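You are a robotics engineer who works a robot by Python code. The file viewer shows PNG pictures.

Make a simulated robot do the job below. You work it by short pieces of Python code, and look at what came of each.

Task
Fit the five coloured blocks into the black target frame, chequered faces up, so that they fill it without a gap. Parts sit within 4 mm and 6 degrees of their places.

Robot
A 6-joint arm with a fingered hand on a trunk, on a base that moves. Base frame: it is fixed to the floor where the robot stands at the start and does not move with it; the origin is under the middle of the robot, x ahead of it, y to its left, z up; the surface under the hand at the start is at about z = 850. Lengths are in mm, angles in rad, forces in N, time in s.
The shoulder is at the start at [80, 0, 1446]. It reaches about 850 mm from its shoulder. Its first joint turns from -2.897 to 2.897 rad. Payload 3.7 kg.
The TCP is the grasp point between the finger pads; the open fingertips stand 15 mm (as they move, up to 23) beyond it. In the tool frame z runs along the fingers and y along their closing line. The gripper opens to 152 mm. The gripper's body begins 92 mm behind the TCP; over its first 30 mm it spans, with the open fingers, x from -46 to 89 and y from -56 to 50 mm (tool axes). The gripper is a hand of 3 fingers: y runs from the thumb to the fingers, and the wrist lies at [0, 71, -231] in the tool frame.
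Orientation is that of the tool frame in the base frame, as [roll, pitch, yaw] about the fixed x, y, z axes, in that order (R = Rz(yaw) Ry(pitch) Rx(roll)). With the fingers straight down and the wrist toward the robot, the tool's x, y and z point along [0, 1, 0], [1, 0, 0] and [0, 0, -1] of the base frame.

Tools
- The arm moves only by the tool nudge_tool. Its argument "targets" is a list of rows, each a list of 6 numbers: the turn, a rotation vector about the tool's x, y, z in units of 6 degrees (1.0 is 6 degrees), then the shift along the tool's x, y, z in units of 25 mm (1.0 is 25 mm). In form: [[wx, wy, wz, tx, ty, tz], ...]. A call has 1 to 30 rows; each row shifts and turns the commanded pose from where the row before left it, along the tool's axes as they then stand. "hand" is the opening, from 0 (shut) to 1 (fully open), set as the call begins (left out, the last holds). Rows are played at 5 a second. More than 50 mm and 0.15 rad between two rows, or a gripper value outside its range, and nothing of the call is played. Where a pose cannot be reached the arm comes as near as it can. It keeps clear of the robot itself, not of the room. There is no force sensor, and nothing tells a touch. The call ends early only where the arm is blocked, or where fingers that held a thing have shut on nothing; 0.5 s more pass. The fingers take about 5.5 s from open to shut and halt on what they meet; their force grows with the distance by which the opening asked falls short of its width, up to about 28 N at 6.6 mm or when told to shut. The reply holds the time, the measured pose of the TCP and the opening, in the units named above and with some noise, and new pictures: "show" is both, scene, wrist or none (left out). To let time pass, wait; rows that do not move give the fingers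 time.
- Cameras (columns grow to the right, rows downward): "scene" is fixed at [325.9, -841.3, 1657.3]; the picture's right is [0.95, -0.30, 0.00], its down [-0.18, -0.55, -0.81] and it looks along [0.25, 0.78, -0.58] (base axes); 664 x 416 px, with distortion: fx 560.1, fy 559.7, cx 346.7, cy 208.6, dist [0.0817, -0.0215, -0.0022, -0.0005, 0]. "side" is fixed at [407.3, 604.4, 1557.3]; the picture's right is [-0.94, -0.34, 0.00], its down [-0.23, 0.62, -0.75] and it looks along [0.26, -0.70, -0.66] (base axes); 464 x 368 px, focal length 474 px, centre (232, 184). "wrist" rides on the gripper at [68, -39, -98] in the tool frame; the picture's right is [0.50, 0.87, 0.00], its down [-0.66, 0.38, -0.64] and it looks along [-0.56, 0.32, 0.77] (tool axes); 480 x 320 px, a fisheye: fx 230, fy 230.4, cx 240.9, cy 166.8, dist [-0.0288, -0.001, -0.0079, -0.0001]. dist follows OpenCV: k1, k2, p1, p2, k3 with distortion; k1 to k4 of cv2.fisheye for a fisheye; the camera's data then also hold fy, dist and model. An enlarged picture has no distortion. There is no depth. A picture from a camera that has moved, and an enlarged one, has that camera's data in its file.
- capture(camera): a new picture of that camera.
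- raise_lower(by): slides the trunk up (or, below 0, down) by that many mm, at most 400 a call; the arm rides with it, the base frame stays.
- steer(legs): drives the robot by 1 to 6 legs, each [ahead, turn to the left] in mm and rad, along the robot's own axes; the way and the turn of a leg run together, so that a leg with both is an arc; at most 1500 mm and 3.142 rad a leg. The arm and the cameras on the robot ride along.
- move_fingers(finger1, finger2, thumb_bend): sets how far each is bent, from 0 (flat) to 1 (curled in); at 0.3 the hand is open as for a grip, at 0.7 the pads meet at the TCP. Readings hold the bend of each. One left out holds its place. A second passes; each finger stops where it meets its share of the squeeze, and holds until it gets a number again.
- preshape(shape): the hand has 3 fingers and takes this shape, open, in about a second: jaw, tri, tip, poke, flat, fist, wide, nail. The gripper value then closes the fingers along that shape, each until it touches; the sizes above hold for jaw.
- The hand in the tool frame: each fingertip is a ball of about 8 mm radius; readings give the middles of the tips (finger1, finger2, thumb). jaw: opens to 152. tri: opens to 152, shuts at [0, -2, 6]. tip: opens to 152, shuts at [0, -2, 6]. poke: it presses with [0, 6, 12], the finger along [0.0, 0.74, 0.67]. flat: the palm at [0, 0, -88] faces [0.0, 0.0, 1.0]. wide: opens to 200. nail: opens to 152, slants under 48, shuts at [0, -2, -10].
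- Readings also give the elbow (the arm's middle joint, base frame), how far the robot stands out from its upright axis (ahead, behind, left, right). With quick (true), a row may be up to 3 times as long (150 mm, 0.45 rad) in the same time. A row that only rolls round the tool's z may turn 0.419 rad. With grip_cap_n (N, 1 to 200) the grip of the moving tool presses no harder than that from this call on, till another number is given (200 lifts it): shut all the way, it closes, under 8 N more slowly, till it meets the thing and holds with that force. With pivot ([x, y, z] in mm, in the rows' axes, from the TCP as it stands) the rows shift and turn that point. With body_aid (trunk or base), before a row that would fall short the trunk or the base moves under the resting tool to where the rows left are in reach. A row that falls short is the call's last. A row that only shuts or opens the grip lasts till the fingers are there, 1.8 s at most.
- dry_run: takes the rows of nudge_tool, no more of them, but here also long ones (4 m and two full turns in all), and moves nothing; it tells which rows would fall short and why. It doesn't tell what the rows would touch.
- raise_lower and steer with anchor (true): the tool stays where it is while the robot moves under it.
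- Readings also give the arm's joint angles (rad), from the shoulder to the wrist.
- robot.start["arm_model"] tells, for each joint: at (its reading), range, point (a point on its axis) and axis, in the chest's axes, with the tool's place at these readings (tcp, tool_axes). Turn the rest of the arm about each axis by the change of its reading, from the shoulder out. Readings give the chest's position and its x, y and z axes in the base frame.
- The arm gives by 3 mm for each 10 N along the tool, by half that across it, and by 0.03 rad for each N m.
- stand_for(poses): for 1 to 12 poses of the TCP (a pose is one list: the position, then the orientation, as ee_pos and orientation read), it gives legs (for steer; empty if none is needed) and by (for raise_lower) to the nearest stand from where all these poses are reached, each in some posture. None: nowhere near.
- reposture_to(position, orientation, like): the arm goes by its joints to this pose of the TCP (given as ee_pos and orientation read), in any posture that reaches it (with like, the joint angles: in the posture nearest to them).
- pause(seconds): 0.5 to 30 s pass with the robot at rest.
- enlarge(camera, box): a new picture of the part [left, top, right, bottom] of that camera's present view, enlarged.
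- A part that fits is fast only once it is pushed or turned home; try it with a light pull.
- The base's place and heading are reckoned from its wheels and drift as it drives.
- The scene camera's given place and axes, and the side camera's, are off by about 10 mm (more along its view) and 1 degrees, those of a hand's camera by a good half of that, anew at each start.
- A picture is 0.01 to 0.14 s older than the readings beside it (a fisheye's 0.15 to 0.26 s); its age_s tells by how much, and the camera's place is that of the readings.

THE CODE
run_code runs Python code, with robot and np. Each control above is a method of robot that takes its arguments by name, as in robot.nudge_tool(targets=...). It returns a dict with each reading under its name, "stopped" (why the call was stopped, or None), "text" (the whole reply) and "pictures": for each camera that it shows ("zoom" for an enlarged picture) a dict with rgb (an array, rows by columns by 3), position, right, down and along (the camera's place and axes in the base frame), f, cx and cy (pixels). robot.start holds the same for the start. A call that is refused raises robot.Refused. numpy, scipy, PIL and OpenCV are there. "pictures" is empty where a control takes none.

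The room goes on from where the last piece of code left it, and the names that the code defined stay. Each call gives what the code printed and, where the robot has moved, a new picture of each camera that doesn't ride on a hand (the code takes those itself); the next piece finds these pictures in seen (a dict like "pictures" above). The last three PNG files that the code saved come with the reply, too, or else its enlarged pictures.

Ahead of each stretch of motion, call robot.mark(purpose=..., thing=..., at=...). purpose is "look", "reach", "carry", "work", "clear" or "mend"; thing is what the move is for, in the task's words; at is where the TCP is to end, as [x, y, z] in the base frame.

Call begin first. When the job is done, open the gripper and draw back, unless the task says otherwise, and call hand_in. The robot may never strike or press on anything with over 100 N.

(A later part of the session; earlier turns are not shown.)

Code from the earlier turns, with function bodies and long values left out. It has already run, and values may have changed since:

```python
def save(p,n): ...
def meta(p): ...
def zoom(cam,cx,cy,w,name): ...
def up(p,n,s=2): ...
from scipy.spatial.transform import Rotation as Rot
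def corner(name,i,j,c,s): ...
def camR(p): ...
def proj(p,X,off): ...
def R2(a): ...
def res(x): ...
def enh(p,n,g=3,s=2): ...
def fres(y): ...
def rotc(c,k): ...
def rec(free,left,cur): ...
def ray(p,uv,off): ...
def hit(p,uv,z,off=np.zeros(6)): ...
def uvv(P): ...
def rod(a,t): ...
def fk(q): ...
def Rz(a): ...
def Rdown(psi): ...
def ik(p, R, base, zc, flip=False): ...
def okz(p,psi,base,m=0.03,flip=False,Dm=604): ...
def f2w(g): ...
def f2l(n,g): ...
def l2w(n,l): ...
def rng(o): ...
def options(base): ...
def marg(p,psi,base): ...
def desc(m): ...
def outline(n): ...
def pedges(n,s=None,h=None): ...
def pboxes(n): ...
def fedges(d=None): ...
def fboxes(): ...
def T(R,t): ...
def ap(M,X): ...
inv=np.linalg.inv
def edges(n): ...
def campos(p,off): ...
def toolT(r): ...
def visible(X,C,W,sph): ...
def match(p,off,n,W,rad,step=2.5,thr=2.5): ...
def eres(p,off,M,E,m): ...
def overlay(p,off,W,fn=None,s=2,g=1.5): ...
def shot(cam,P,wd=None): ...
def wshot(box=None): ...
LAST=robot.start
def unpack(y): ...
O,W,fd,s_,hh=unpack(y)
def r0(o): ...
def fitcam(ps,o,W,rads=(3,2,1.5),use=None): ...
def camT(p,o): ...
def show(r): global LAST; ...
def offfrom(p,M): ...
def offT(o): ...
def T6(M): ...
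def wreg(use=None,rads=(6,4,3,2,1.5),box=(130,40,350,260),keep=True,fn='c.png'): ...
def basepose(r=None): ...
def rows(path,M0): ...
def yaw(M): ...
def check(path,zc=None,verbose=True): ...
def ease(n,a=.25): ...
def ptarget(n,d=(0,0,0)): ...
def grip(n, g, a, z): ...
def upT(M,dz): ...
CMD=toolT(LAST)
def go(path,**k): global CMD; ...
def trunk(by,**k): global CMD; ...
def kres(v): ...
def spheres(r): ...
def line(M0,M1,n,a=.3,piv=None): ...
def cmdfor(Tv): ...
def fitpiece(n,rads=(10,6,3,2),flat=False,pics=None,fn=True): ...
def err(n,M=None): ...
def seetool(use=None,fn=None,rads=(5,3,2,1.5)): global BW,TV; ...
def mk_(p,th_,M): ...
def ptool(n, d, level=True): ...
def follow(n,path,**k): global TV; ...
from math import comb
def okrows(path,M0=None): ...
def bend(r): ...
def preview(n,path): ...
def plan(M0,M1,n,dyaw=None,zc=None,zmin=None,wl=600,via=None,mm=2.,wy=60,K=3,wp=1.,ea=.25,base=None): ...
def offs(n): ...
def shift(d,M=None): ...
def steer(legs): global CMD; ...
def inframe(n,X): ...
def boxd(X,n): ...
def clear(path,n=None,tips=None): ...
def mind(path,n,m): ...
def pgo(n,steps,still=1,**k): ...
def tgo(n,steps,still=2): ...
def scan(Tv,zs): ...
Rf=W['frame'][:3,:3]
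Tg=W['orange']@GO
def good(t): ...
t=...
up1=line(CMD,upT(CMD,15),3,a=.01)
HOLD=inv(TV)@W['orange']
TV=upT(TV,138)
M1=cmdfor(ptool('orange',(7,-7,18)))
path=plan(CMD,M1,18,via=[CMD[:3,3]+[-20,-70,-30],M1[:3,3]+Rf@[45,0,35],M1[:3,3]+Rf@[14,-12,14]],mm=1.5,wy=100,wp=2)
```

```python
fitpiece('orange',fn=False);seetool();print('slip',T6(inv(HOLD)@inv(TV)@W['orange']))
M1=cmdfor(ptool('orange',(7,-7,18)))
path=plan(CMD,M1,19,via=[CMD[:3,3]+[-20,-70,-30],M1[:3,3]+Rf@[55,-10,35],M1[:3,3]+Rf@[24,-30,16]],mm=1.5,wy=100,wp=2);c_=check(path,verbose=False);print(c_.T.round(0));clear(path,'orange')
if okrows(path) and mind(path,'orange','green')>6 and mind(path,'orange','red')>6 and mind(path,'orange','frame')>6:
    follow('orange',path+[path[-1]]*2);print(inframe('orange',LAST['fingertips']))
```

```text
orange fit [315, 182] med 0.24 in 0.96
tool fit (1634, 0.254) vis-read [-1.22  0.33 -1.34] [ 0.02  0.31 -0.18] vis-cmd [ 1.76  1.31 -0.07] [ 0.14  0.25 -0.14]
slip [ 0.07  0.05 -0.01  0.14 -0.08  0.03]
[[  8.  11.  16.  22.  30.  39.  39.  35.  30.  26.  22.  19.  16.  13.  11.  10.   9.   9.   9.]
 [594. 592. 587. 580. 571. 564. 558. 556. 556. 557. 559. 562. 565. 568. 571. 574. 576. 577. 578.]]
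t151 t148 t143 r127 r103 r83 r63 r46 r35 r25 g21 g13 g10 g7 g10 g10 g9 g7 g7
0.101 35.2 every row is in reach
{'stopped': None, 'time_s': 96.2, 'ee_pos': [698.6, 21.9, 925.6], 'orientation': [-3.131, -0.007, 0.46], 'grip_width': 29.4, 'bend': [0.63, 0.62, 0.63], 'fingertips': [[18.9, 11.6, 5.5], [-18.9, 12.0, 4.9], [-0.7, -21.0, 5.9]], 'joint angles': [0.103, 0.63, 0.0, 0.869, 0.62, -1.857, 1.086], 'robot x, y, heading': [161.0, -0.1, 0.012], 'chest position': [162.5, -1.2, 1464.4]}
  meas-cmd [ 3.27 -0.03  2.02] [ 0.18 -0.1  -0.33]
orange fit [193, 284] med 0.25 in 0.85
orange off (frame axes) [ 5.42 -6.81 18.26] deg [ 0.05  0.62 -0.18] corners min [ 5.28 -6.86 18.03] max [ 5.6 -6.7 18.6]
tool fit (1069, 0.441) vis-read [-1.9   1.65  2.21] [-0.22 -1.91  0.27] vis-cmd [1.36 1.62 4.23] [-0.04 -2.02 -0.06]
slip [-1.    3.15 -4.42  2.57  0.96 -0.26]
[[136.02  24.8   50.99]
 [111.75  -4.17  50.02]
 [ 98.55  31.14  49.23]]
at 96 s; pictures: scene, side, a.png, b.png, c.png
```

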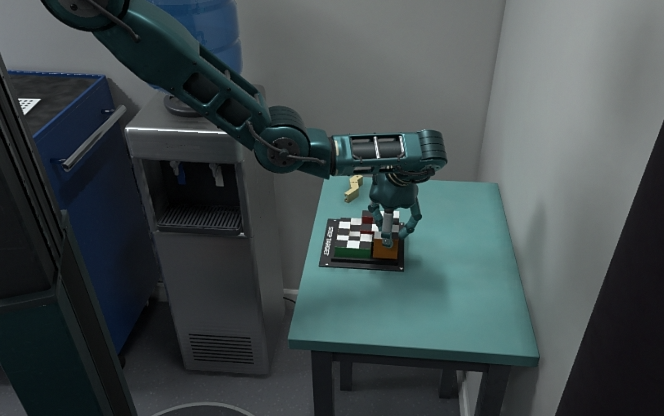

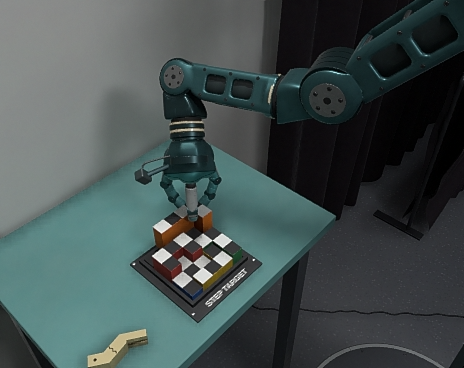

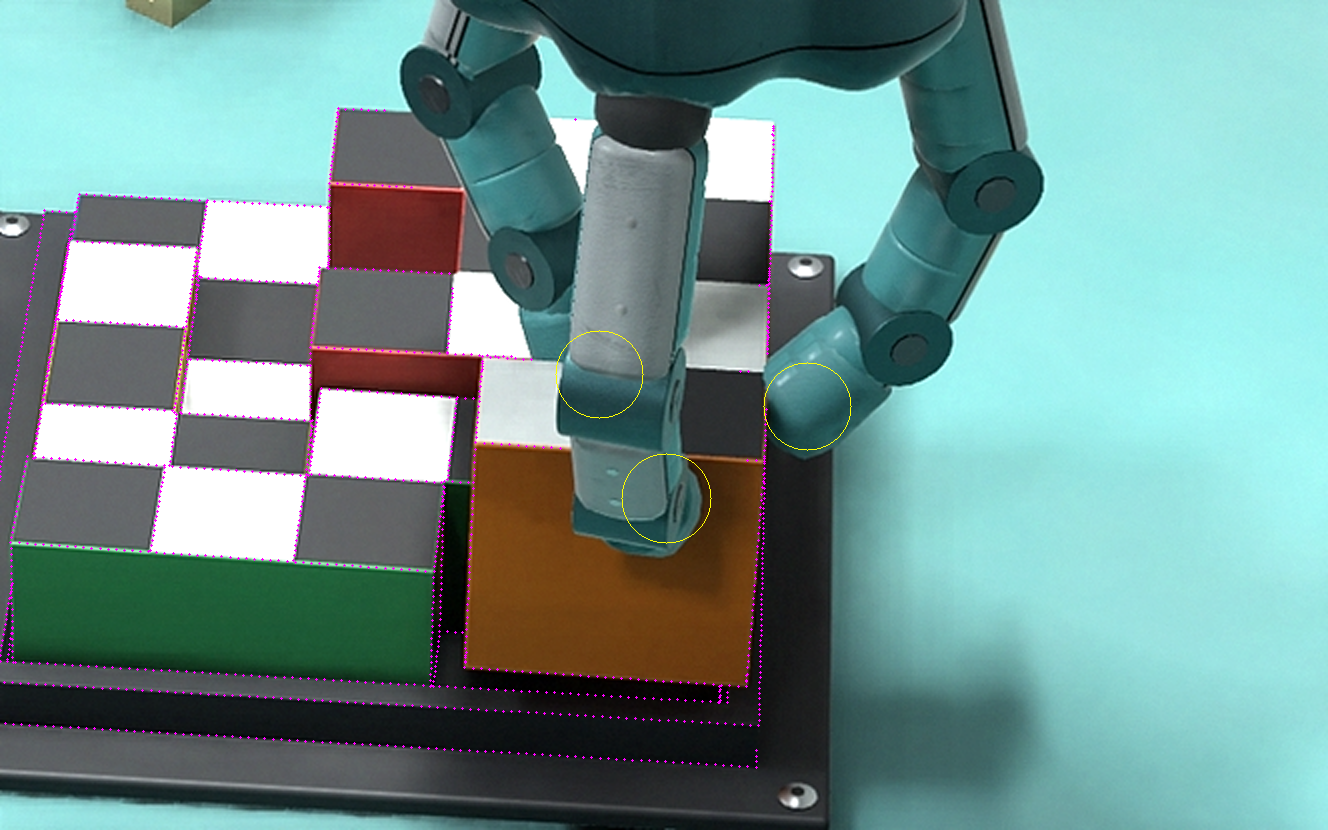

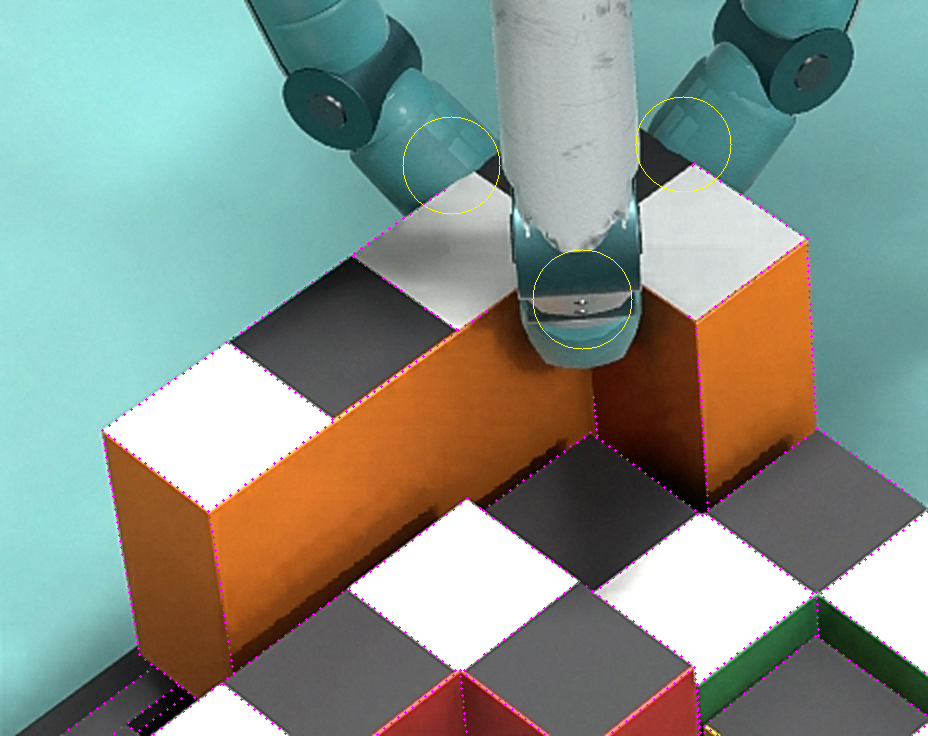

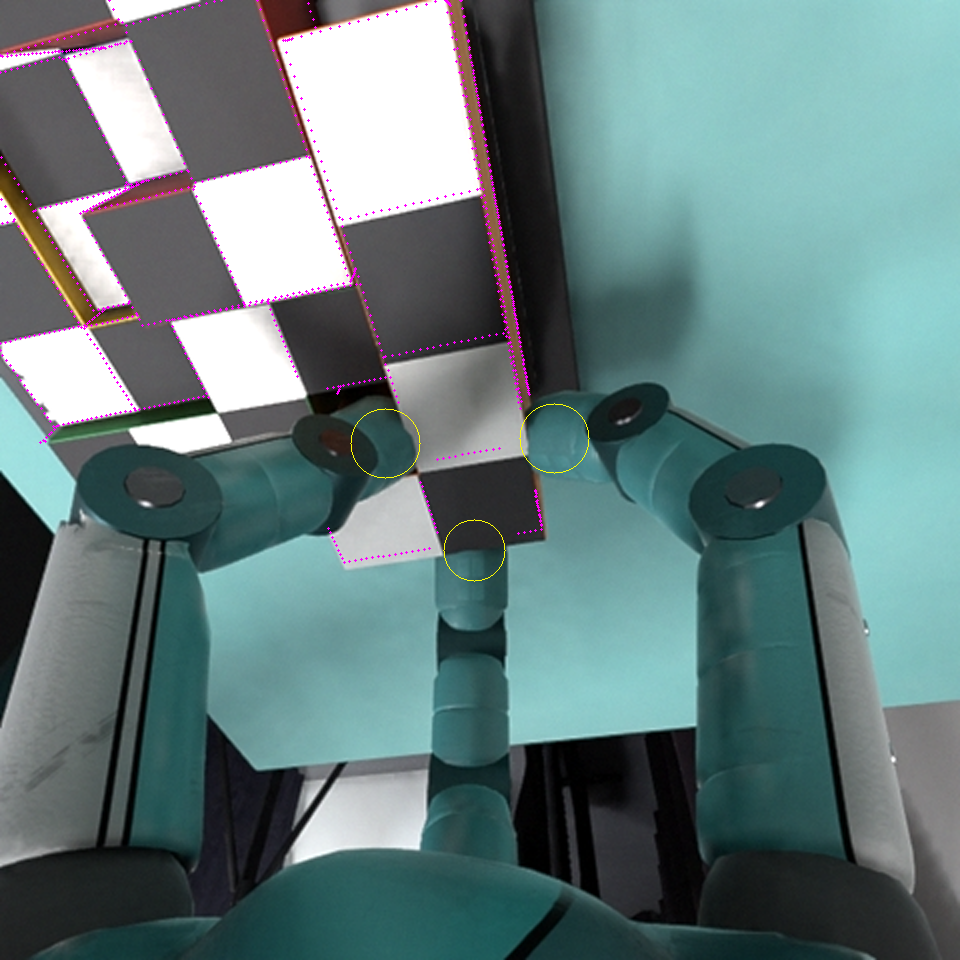

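```python
BW=W['orange']@inv(HOLD)@inv(toolT(LAST));seetool(rads=(3,2,1.5));print('slip',T6(inv(HOLD)@inv(TV)@W['orange']))
def follow(n,path,**k):
    global TV,BW
    H=inv(TV)@W[n];r=go(path,**k);TV=BW@toolT(LAST);W[n]=TV@H;fitpiece(n);err(n);BW=W[n]@inv(H)@inv(toolT(LAST));seetool(fn='c.png',rads=(3,2,1.5));print('slip',T6(inv(H)@inv(TV)@W[n]));return r
if np.abs(T6(inv(HOLD)@inv(TV)@W['orange'])).max()<1.5:
    pgo('orange',[((.5,-.6,14.5),3)],still=2);print(inframe('orange',LAST['fingertips']))
```

```text
tool fit (1097, 0.3) vis-read [-2.57  1.72 -2.12] [ 0.12  0.3  -0.01] vis-cmd [ 0.7   1.69 -0.1 ] [ 0.3   0.19 -0.34]
slip [-0.1   0.37  0.25  0.54  0.35  0.06]
margin 8.9 D 576.6
0.004 3.0 every row is in reach
{'stopped': None, 'time_s': 97.7, 'ee_pos': [695.7, 31.3, 920.0], 'orientation': [-3.137, -0.012, 0.461], 'grip_width': 29.4, 'bend': [0.63, 0.62, 0.63], 'fingertips': [[18.9, 11.6, 5.5], [-18.9, 12.0, 4.9], [-0.7, -21.0, 5.9]], 'joint angles': [0.082, 0.609, 0.0, 0.892, 0.623, -1.84, 1.098], 'robot x, y, heading': [161.0, -0.1, 0.012], 'chest position': [162.4, -1.2, 1464.4]}
  meas-cmd [2.94 1.52 0.12] [ 0.29  0.04 -0.45]
orange fit [195, 243] med 0.23 in 0.86
orange off (frame axes) [-0.12  0.79 13.6 ] deg [ 0.05  0.16 -0.13] corners min [-0.22  0.75 13.51] max [ 0.01  0.86 13.68]
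tool fit (1134, 0.262) vis-read [-2.21  1.67 -0.95] [ 0.11  0.16 -0.07] vis-cmd [ 0.73  3.19 -0.83] [ 0.4   0.2  -0.52]
slip [-0.07  0.09 -0.22  0.12  0.04  0.06]
[[135.28  24.49  46.03]
 [110.82  -4.34  46.19]
 [ 97.81  31.04  45.56]]
at 98 s; pictures: scene, side, a.png, b.png, c.png
```

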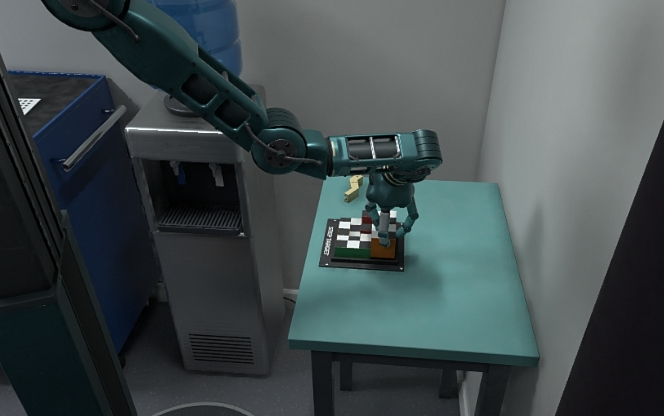

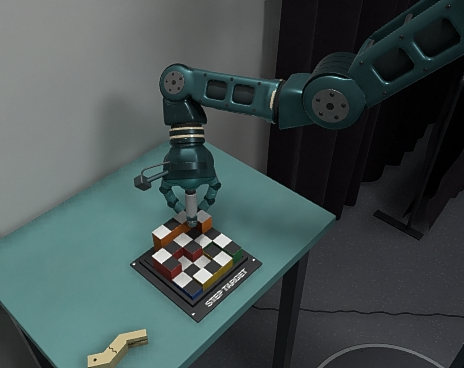

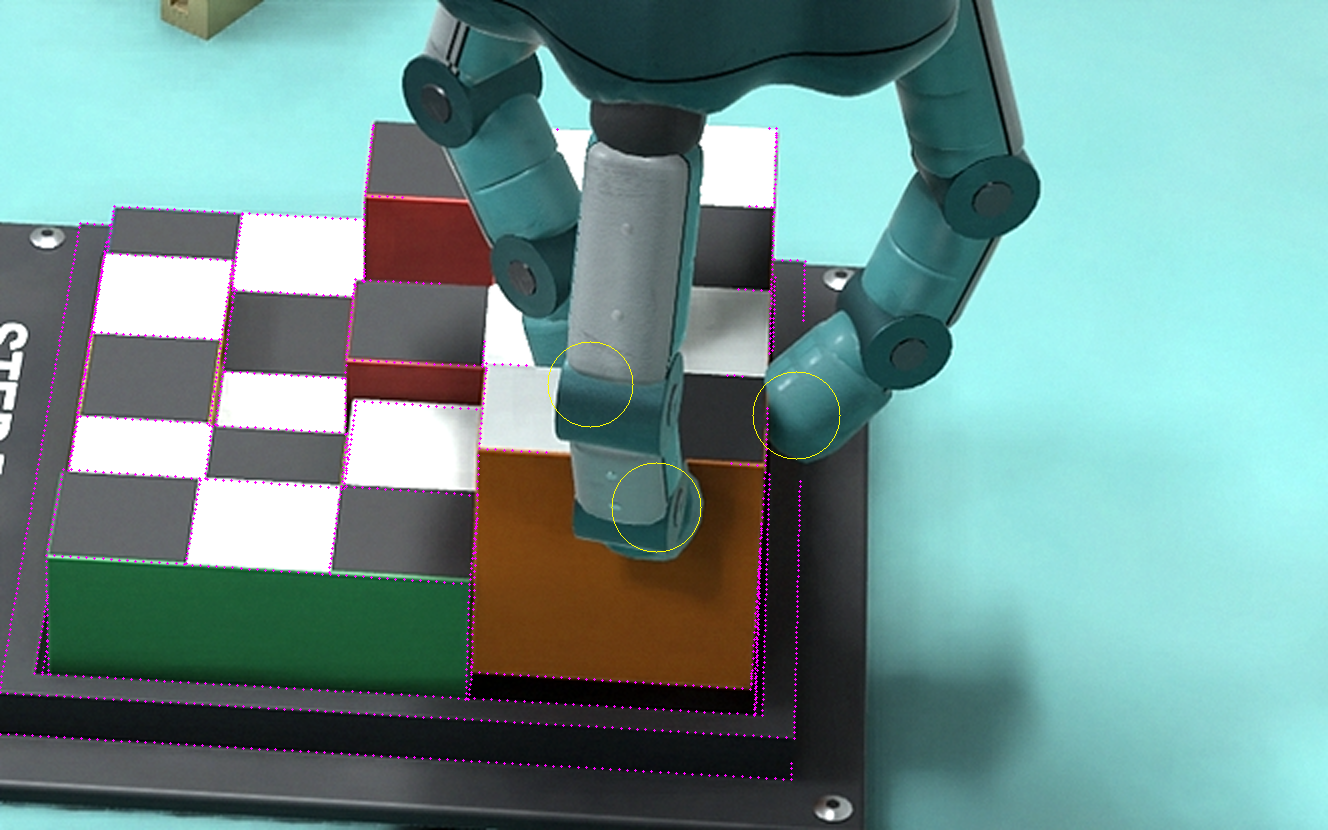

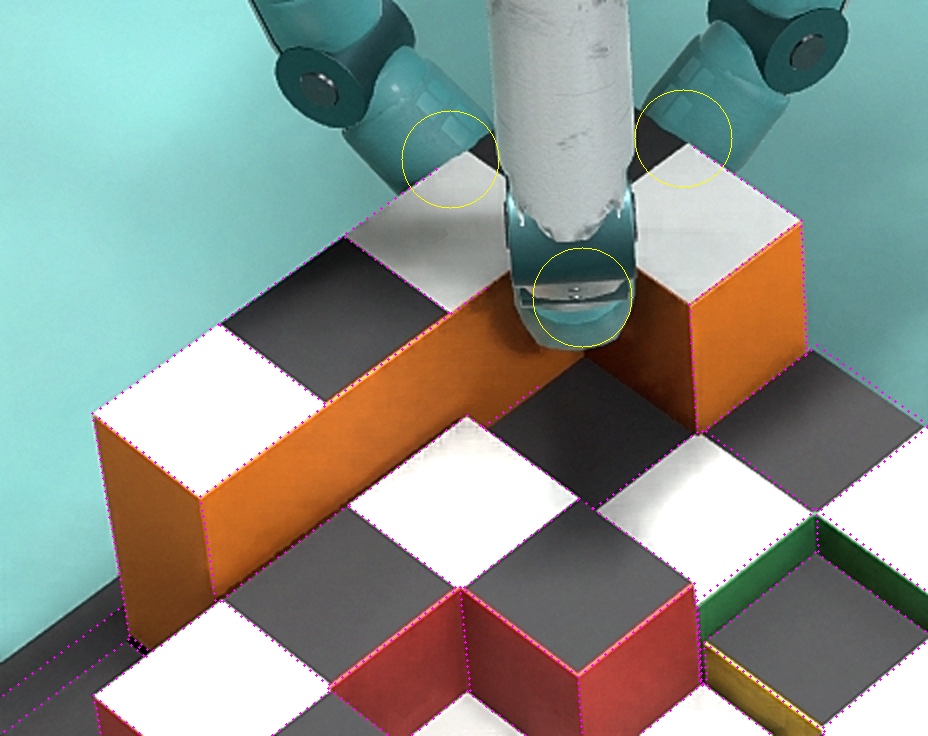

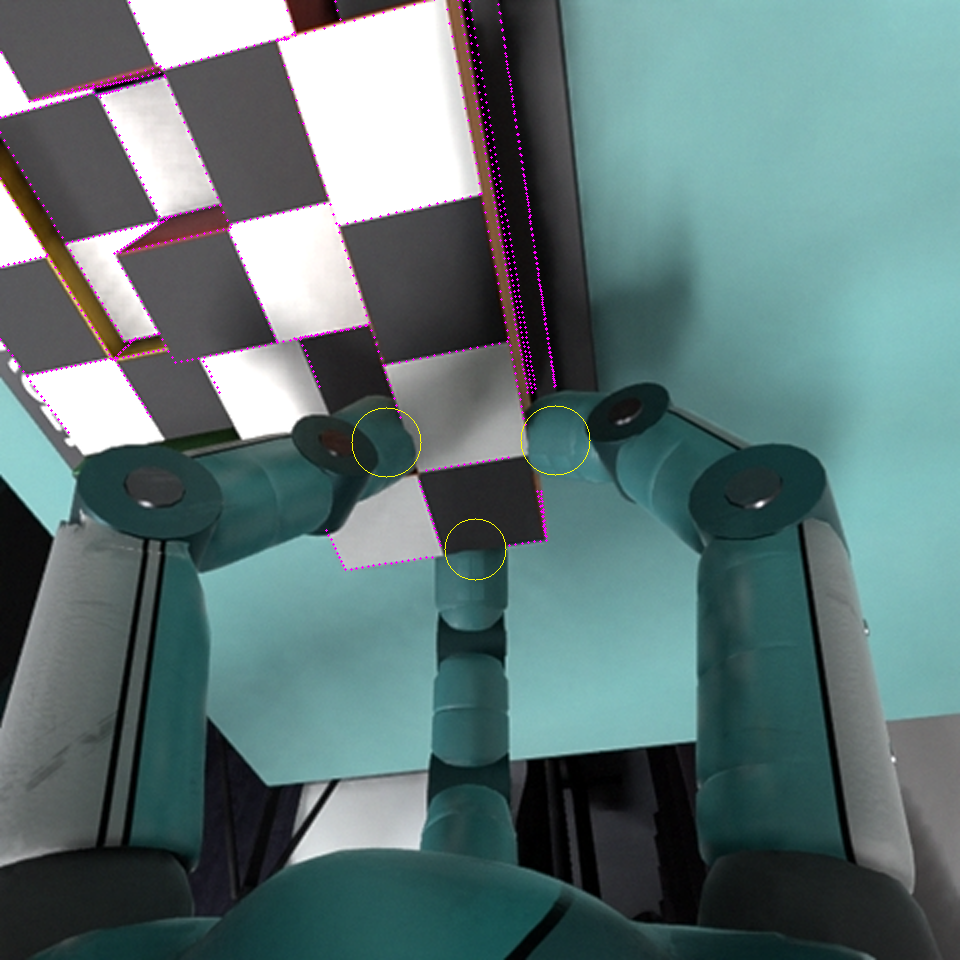

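```python
print(offs('orange'))
```

```text
[-0.12  0.79 13.6 ]
at 98 s; pictures: none, as the robot has not moved
```

```python
mk_('carry','orange block',upT(TV,-13.5))
tgo('orange',[((0,-.2,12.8),1)])
print(offs('orange'))
```

```text
margin 9.4 D 575.1
0.0 1.3 every row is in reach
{'stopped': None, 'time_s': 98.8, 'ee_pos': [695.7, 31.9, 920.2], 'orientation': [-3.137, -0.012, 0.461], 'grip_width': 29.4, 'bend': [0.63, 0.62, 0.63], 'fingertips': [[18.9, 11.6, 5.5], [-18.9, 12.0, 4.9], [-0.7, -21.0, 5.9]], 'joint angles': [0.086, 0.609, 0.0, 0.89, 0.621, -1.84, 1.096], 'robot x, y, heading': [161.0, -0.1, 0.012], 'chest position': [162.4, -1.2, 1464.4]}
  meas-cmd [3.21 3.08 1.13] [ 0.29  0.04 -0.45]
orange fit [194, 239] med 0.24 in 0.84
orange off (frame axes) [ 0.27 -0.24 13.21] deg [ 0.04  0.15 -0.17] corners min [ 0.14 -0.29 13.13] max [ 0.44 -0.15 13.28]
tool fit (1116, 0.286) vis-read [-2.23 -0.08 -1.52] [ 0.07  0.08 -0.07] vis-cmd [ 0.98  3.   -0.39] [ 0.36  0.12 -0.52]
slip [ 0.03  0.13 -0.03  0.07  0.01 -0.04]
[ 0.27 -0.24 13.21]
at 99 s; pictures: scene, side, a.png, b.png, c.png
```

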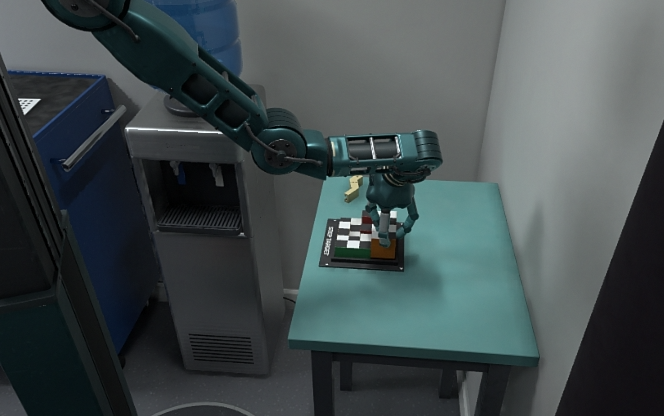

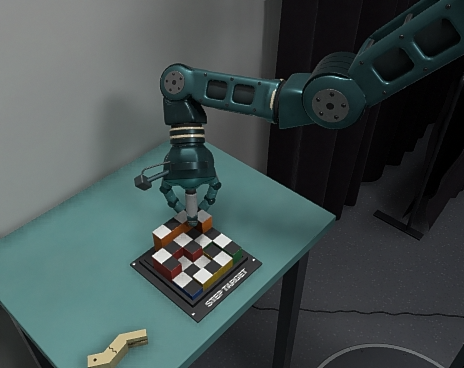

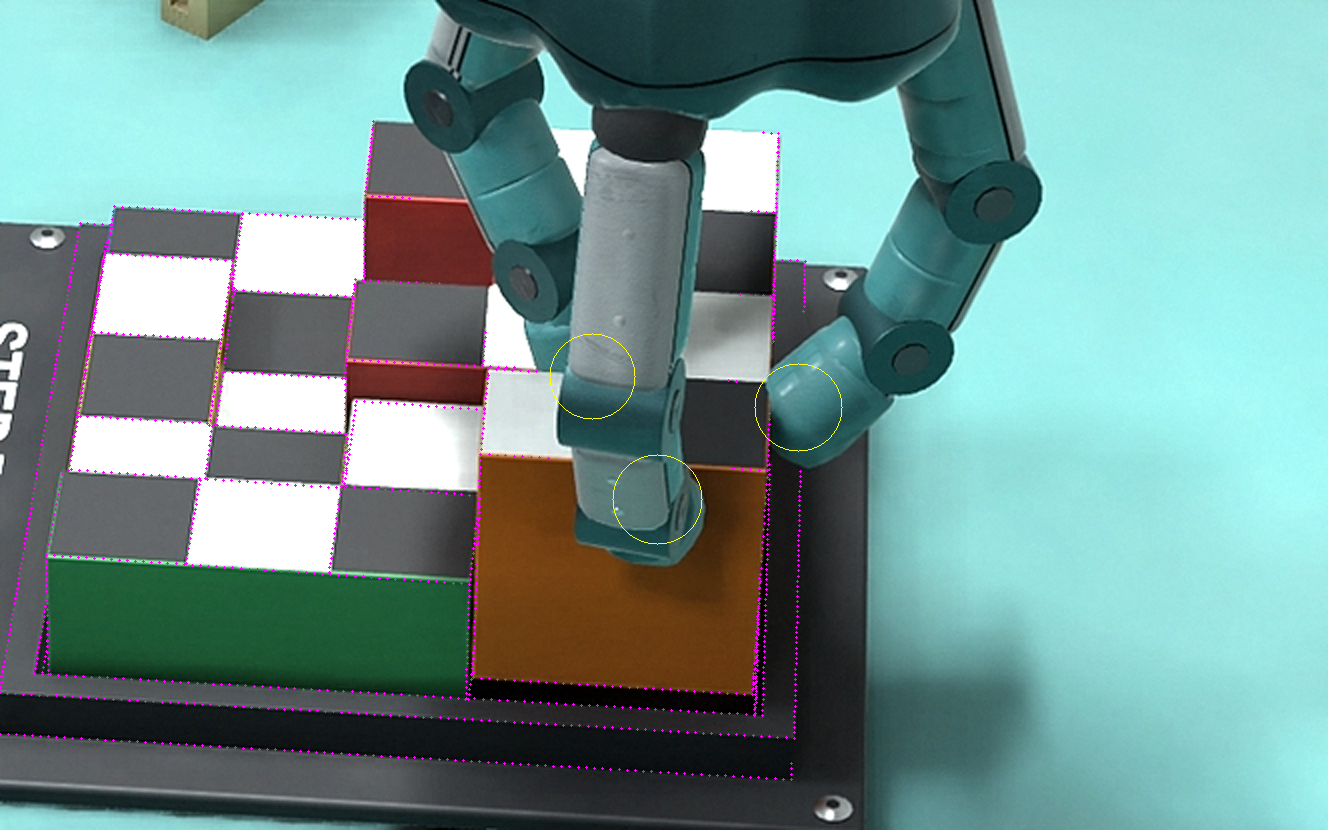

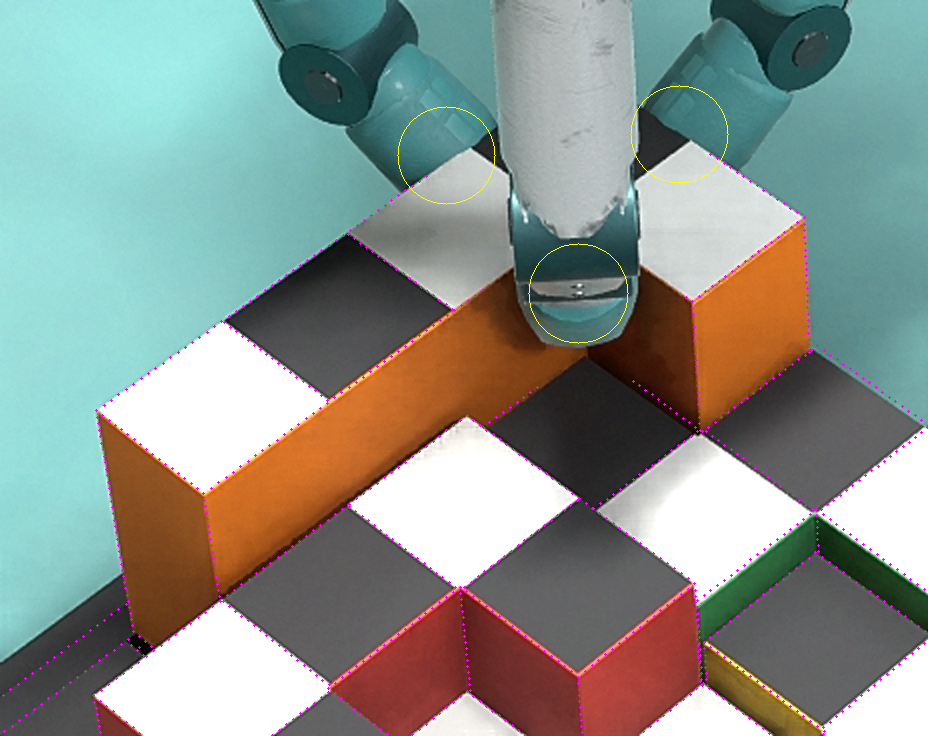

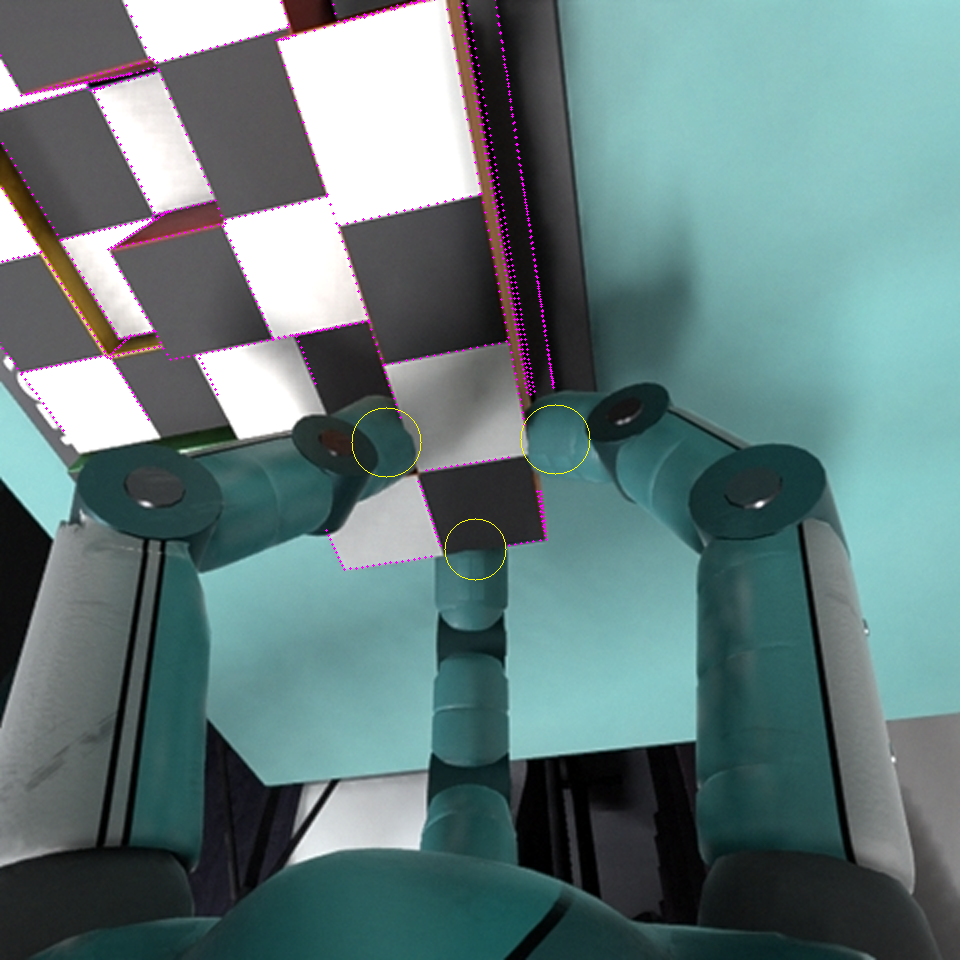

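```python
tgo('orange',[((.15,-.2,8.5),2),((.1,-.15,2.2),2),((.1,-.15,.2),1)])
print(offs('orange'))
```

```text
margin 9.9 D 582.2
0.0 3.2 every row is in reach
{'stopped': None, 'time_s': 100.7, 'ee_pos': [694.4, 30.5, 907.9], 'orientation': [-3.137, -0.012, 0.461], 'grip_width': 29.4, 'bend': [0.63, 0.62, 0.63], 'fingertips': [[18.9, 11.6, 5.5], [-18.9, 12.0, 4.9], [-0.7, -21.0, 5.9]], 'joint angles': [0.086, 0.621, 0.0, 0.819, 0.613, -1.791, 1.059], 'robot x, y, heading': [161.0, -0.1, 0.012], 'chest position': [162.4, -1.2, 1464.4]}
  meas-cmd [2.03 1.53 1.83] [ 0.29  0.04 -0.45]
orange fit [146, 210] med 0.23 in 0.84
orange off (frame axes) [-0.91 -0.39  0.09] deg [0.3  0.32 0.  ] corners min [-0.91 -0.39 -0.24] max [-0.91 -0.39  0.45]
tool fit (1008, 0.265) vis-read [-2.03  1.37 -2.49] [ 0.17 -0.03 -0.04] vis-cmd [ 0.    2.9  -0.65] [ 0.46  0.01 -0.5 ]
slip [ 0.15  0.09 -0.09  0.24 -0.13  0.14]
[-0.91 -0.39  0.09]
at 101 s; pictures: scene, side, a.png, b.png, c.png
```

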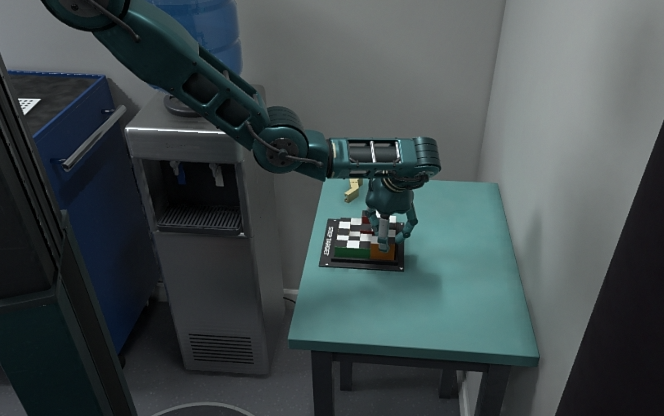

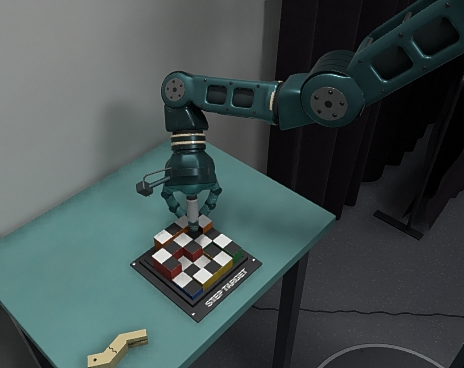

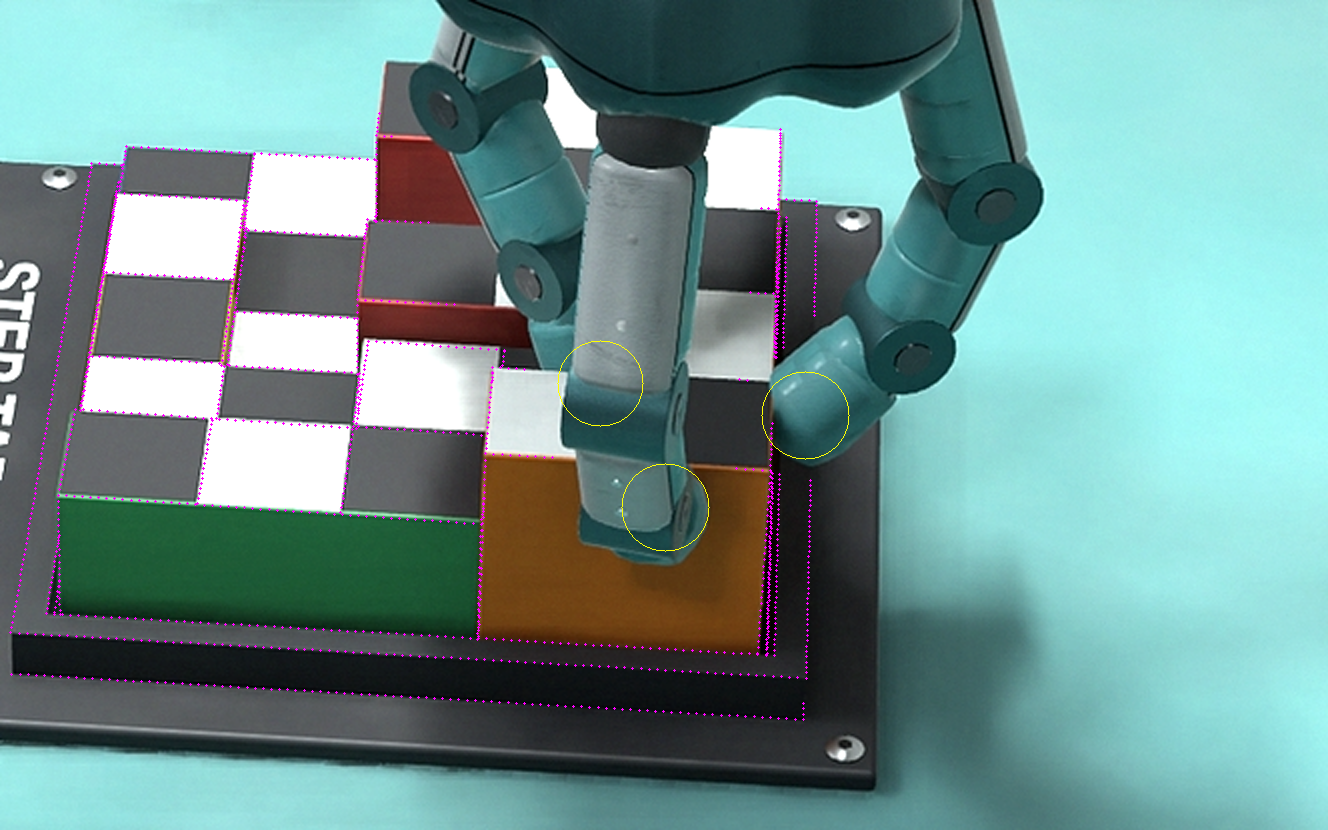

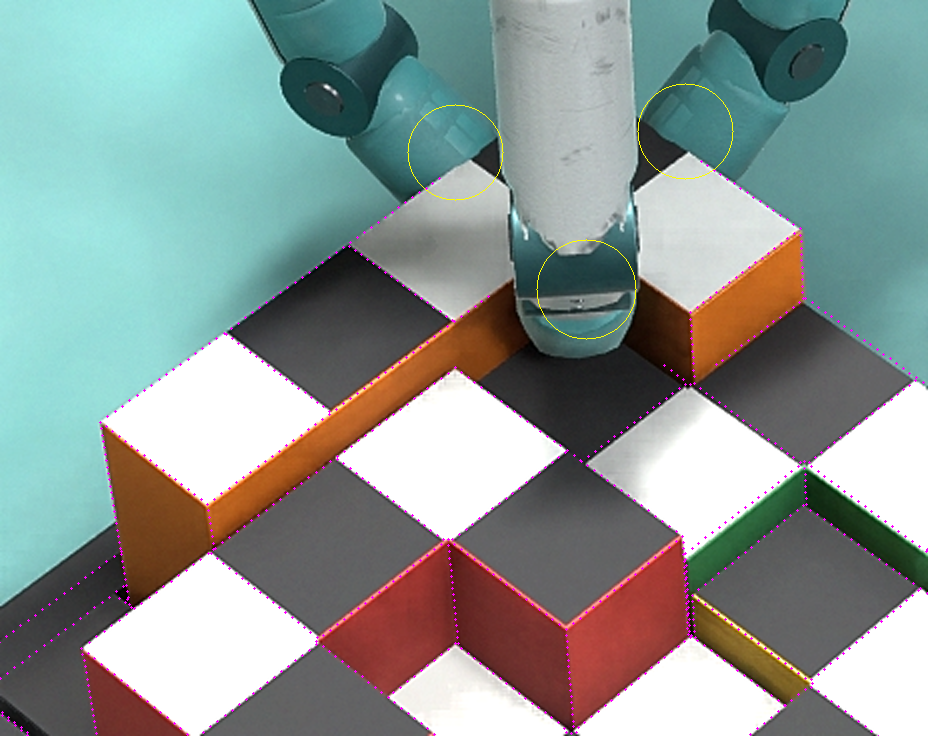

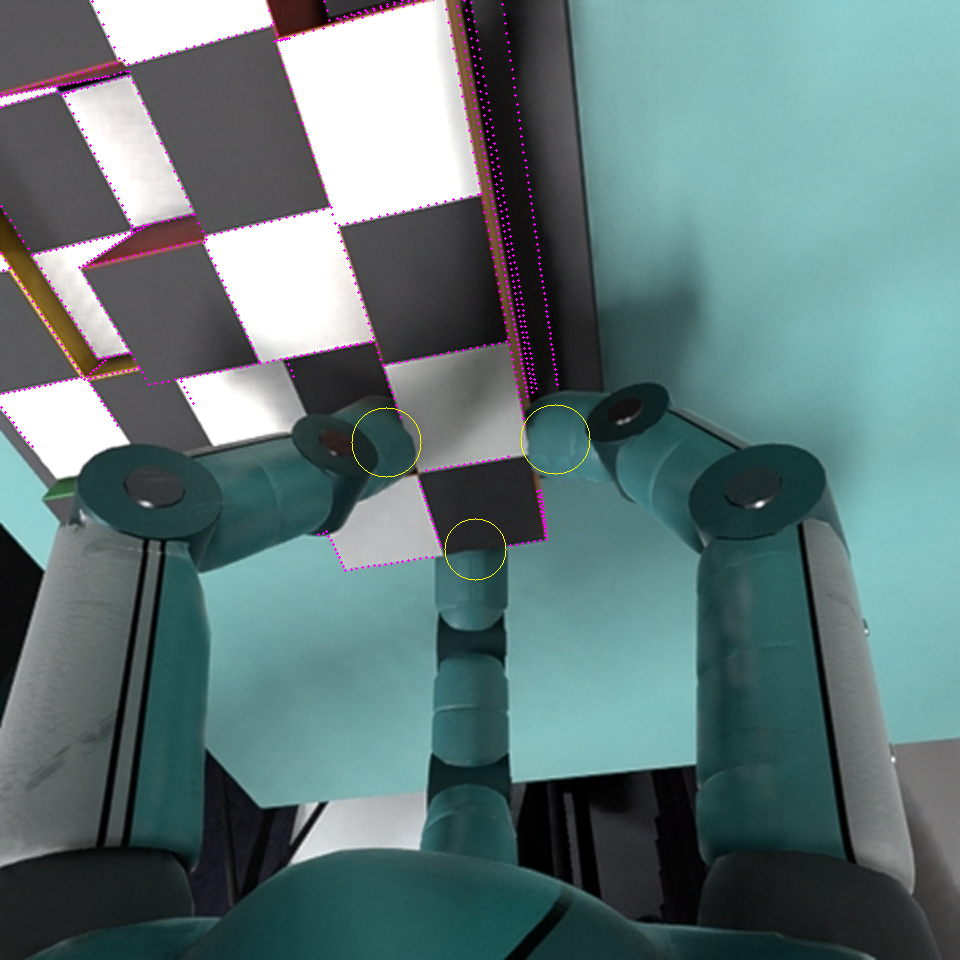

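```python
print(np.degrees(yaw(CMD)),CMD[:3,3]);print(Rf.round(3))
U=upT(CMD,24)
p1=line(CMD,U,3,a=.01)
check(p1)
for tgt,yw in [((660,-10,1000),None),((640,0,1000),None),((640,-20,990),-20),((640,-20,990),20),((640,-30,1000),-40),((640,-30,1000),40)]:
    y=yaw(CMD)+(0 if yw is None else np.radians(yw))
    check([T(Rdown(y),np.array(tgt,float))])
tips=np.array([[24.5,15,6],[-24.5,15,6],[0,-28,6]]);clear([CMD]+p1,tips=tips)
print({m:round(boxd(ap(TV,tips),m).min()-9.5,1) for m in W})
```

```text
-63.12947445977138 [692.37  28.97 906.07]
[[ 0.92  0.38  0.  ]
 [-0.38  0.92  0.  ]
 [ 0.    0.    1.  ]]
[692.  29. 914.] -63 lean 0.6 [ 0.08  0.61  0.87  0.61 -1.82  1.08] 578 10.5
[692.  29. 922.] -63 lean 0.6 [ 0.08  0.6   0.91  0.62 -1.85  1.1 ] 573 8.8
[692.  29. 930.] -63 lean 0.6 [ 0.08  0.59  0.95  0.62 -1.88  1.12] 569 7.1
[ 660.  -10. 1000.] -63 lean 0.0 [ 0.17  0.51  1.38  0.7  -2.21  1.28] 512 -11.7
[ 640.    0. 1000.] -63 lean 0.0 [ 0.16  0.44  1.49  0.73 -2.24  1.33] 493 -13.2
[640. -20. 990.] -83 lean 0.0 [ 0.23  0.38  1.55  0.76 -2.06  1.56] 482 -3.1
[640. -20. 990.] -43 lean 0.0 [ 0.16  0.5   1.36  0.56 -2.38  0.91] 516 -21.3
[ 640.  -30. 1000.] -103 lean 0.0 [ 0.26  0.32  1.68  0.75 -1.91  1.84] 458 5.3
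[ 640.  -30. 1000.] -23 lean 0.0 [ 0.13  0.54  1.32  0.31 -2.52  0.47] 522 -29.1
g0 o1 o5 o11
{'orange': np.float64(1.3), 'blue': np.float64(42.2), 'yellow': np.float64(34.7), 'red': np.float64(8.5), 'green': np.float64(0.1), 'frame': np.float64(25.8)}
at 101 s; pictures: none, as the robot has not moved
```

```python
def leanT(p,yw,ly):
    return T(Rot.from_rotvec([0,np.radians(ly),0]).as_matrix()@Rdown(np.radians(yw)),np.array(p,float))
for p,yw,ly in [((660,10,1010),-80,-15),((660,10,1010),-85,-20),((650,0,1020),-90,-20),((650,0,1020),-95,-15),((670,10,1020),-90,-15),((670,10,1020),-100,-10)]:
    check([leanT(p,yw,ly)])
E=leanT((660,5,1020),-92,-15)
# one flowing path: straight up first, then turn and lean on the way
n=9
s=ease(n,.25)
C=np.array([CMD[:3,3],CMD[:3,3]+[0,0,45],CMD[:3,3]+[0,0,90],E[:3,3]])
rv=Rot.from_matrix(E[:3,:3]@CMD[:3,:3].T).as_rotvec()
pout=[]
for si in s:
    p=sum(comb(3,i)*si**i*(1-si)**(3-i)*C[i] for i in range(4))
    u=np.clip((si-.18)/.82,0,1);u=u*u*(3-2*u)*.4+.6*u
    pout.append(T(Rot.from_rotvec(rv*u).as_matrix()@CMD[:3,:3],p))
check(pout);clear(pout,tips=tips);print(okrows(pout))
```

```text
[ 660.   10. 1010.] -80 lean 15.0 [ 0.17  0.28  1.78  0.76 -1.95  1.47] 439 3.5
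[ 660.   10. 1010.] -85 lean 20.0 [ 0.18  0.2   1.86  0.76 -1.84  1.48] 422 9.8
[ 650.    0. 1020.] -90 lean 20.0 [ 0.22  0.17  1.93  0.79 -1.83  1.55] 406 9.9
[ 650.    0. 1020.] -95 lean 15.0 [ 0.21  0.21  1.89  0.78 -1.84  1.68] 414 9.5
[ 670.   10. 1020.] -90 lean 15.0 [ 0.17  0.28  1.8   0.77 -1.86  1.62] 434 8.7
[ 670.   10. 1020.] -100 lean 10.0 [ 0.17  0.3   1.78  0.75 -1.81  1.81] 439 11.5
[692.  29. 910.] -63 lean 0.6 [ 0.08  0.61  0.84  0.61 -1.81  1.07] 580 11.4
[692.  29. 924.] -63 lean 0.6 [ 0.08  0.6   0.92  0.62 -1.86  1.1 ] 572 8.4
[692.  28. 943.] -66 lean 1.9 [ 0.09  0.55  1.08  0.65 -1.91  1.19] 555 5.4
[690.  27. 962.] -71 lean 4.5 [ 0.11  0.49  1.26  0.7  -1.92  1.3 ] 530 4.7
[686.  24. 980.] -77 lean 7.5 [ 0.12  0.42  1.44  0.73 -1.91  1.42] 503 5.6
[680.  20. 996.] -83 lean 10.6 [ 0.14  0.36  1.6   0.75 -1.88  1.52] 474 7.1
[ 671.   13. 1010.] -88 lean 13.3 [ 0.17  0.3   1.74  0.77 -1.86  1.6 ] 447 8.5
[ 663.    7. 1018.] -91 lean 14.6 [ 0.19  0.26  1.82  0.77 -1.85  1.64] 430 8.9
[ 660.    5. 1020.] -92 lean 15.0 [ 0.19  0.25  1.85  0.77 -1.85  1.65] 425 8.8
o1 o6 o22 o40 o56 o72 o86 o96 o98
0.119 19.5 every row is in reach
True
at 101 s; pictures: scene, side
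```

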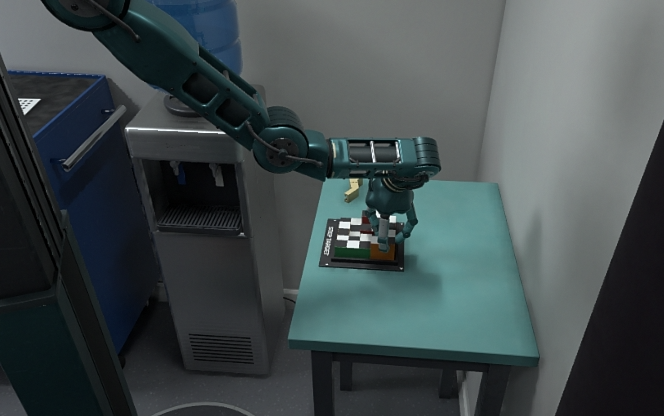

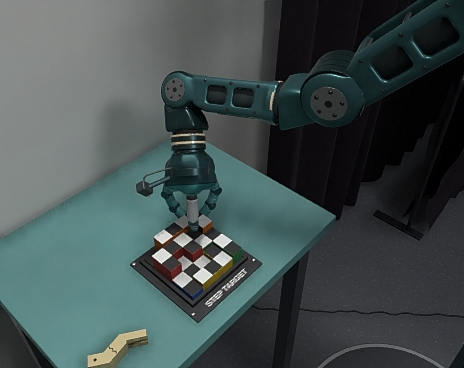

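```python
mk_('clear','orange block',E)
r=go([CMD],hand=44/152)
fitpiece('orange',(3,2));err('orange');seetool(fn='c.png')
clear([CMD]+pout)
```

```text
{'stopped': None, 'time_s': 101.8, 'ee_pos': [694.6, 30.5, 908.0], 'orientation': [-3.135, -0.015, 0.461], 'grip_width': 45.0, 'bend': [0.59, 0.58, 0.58], 'fingertips': [[26.1, 15.0, 5.5], [-27.6, 16.3, 5.6], [-0.6, -30.6, 6.0]], 'joint angles': [0.086, 0.621, 0.0, 0.817, 0.613, -1.791, 1.058], 'robot x, y, heading': [161.0, -0.1, 0.012], 'chest position': [162.3, -1.2, 1464.4]}
  meas-cmd [2.23 1.53 1.93] [ 0.47 -0.06 -0.45]
orange fit [165, 215] med 0.23 in 0.84
orange off (frame axes) [-0.85 -0.43  0.1 ] deg [0.27 0.25 0.  ] corners min [-0.85 -0.43 -0.19] max [-0.85 -0.43  0.41]
tool fit (1105, 0.279) vis-read [-2.01  1.41 -2.41] [-0.04  0.14 -0.08] vis-cmd [ 0.23  2.94 -0.47] [ 0.43  0.08 -0.53]
g0 o3 o7 o24 o41 o57 o72 o87 o96 o99
at 102 s; pictures: scene, side, a.png, b.png, c.png
```

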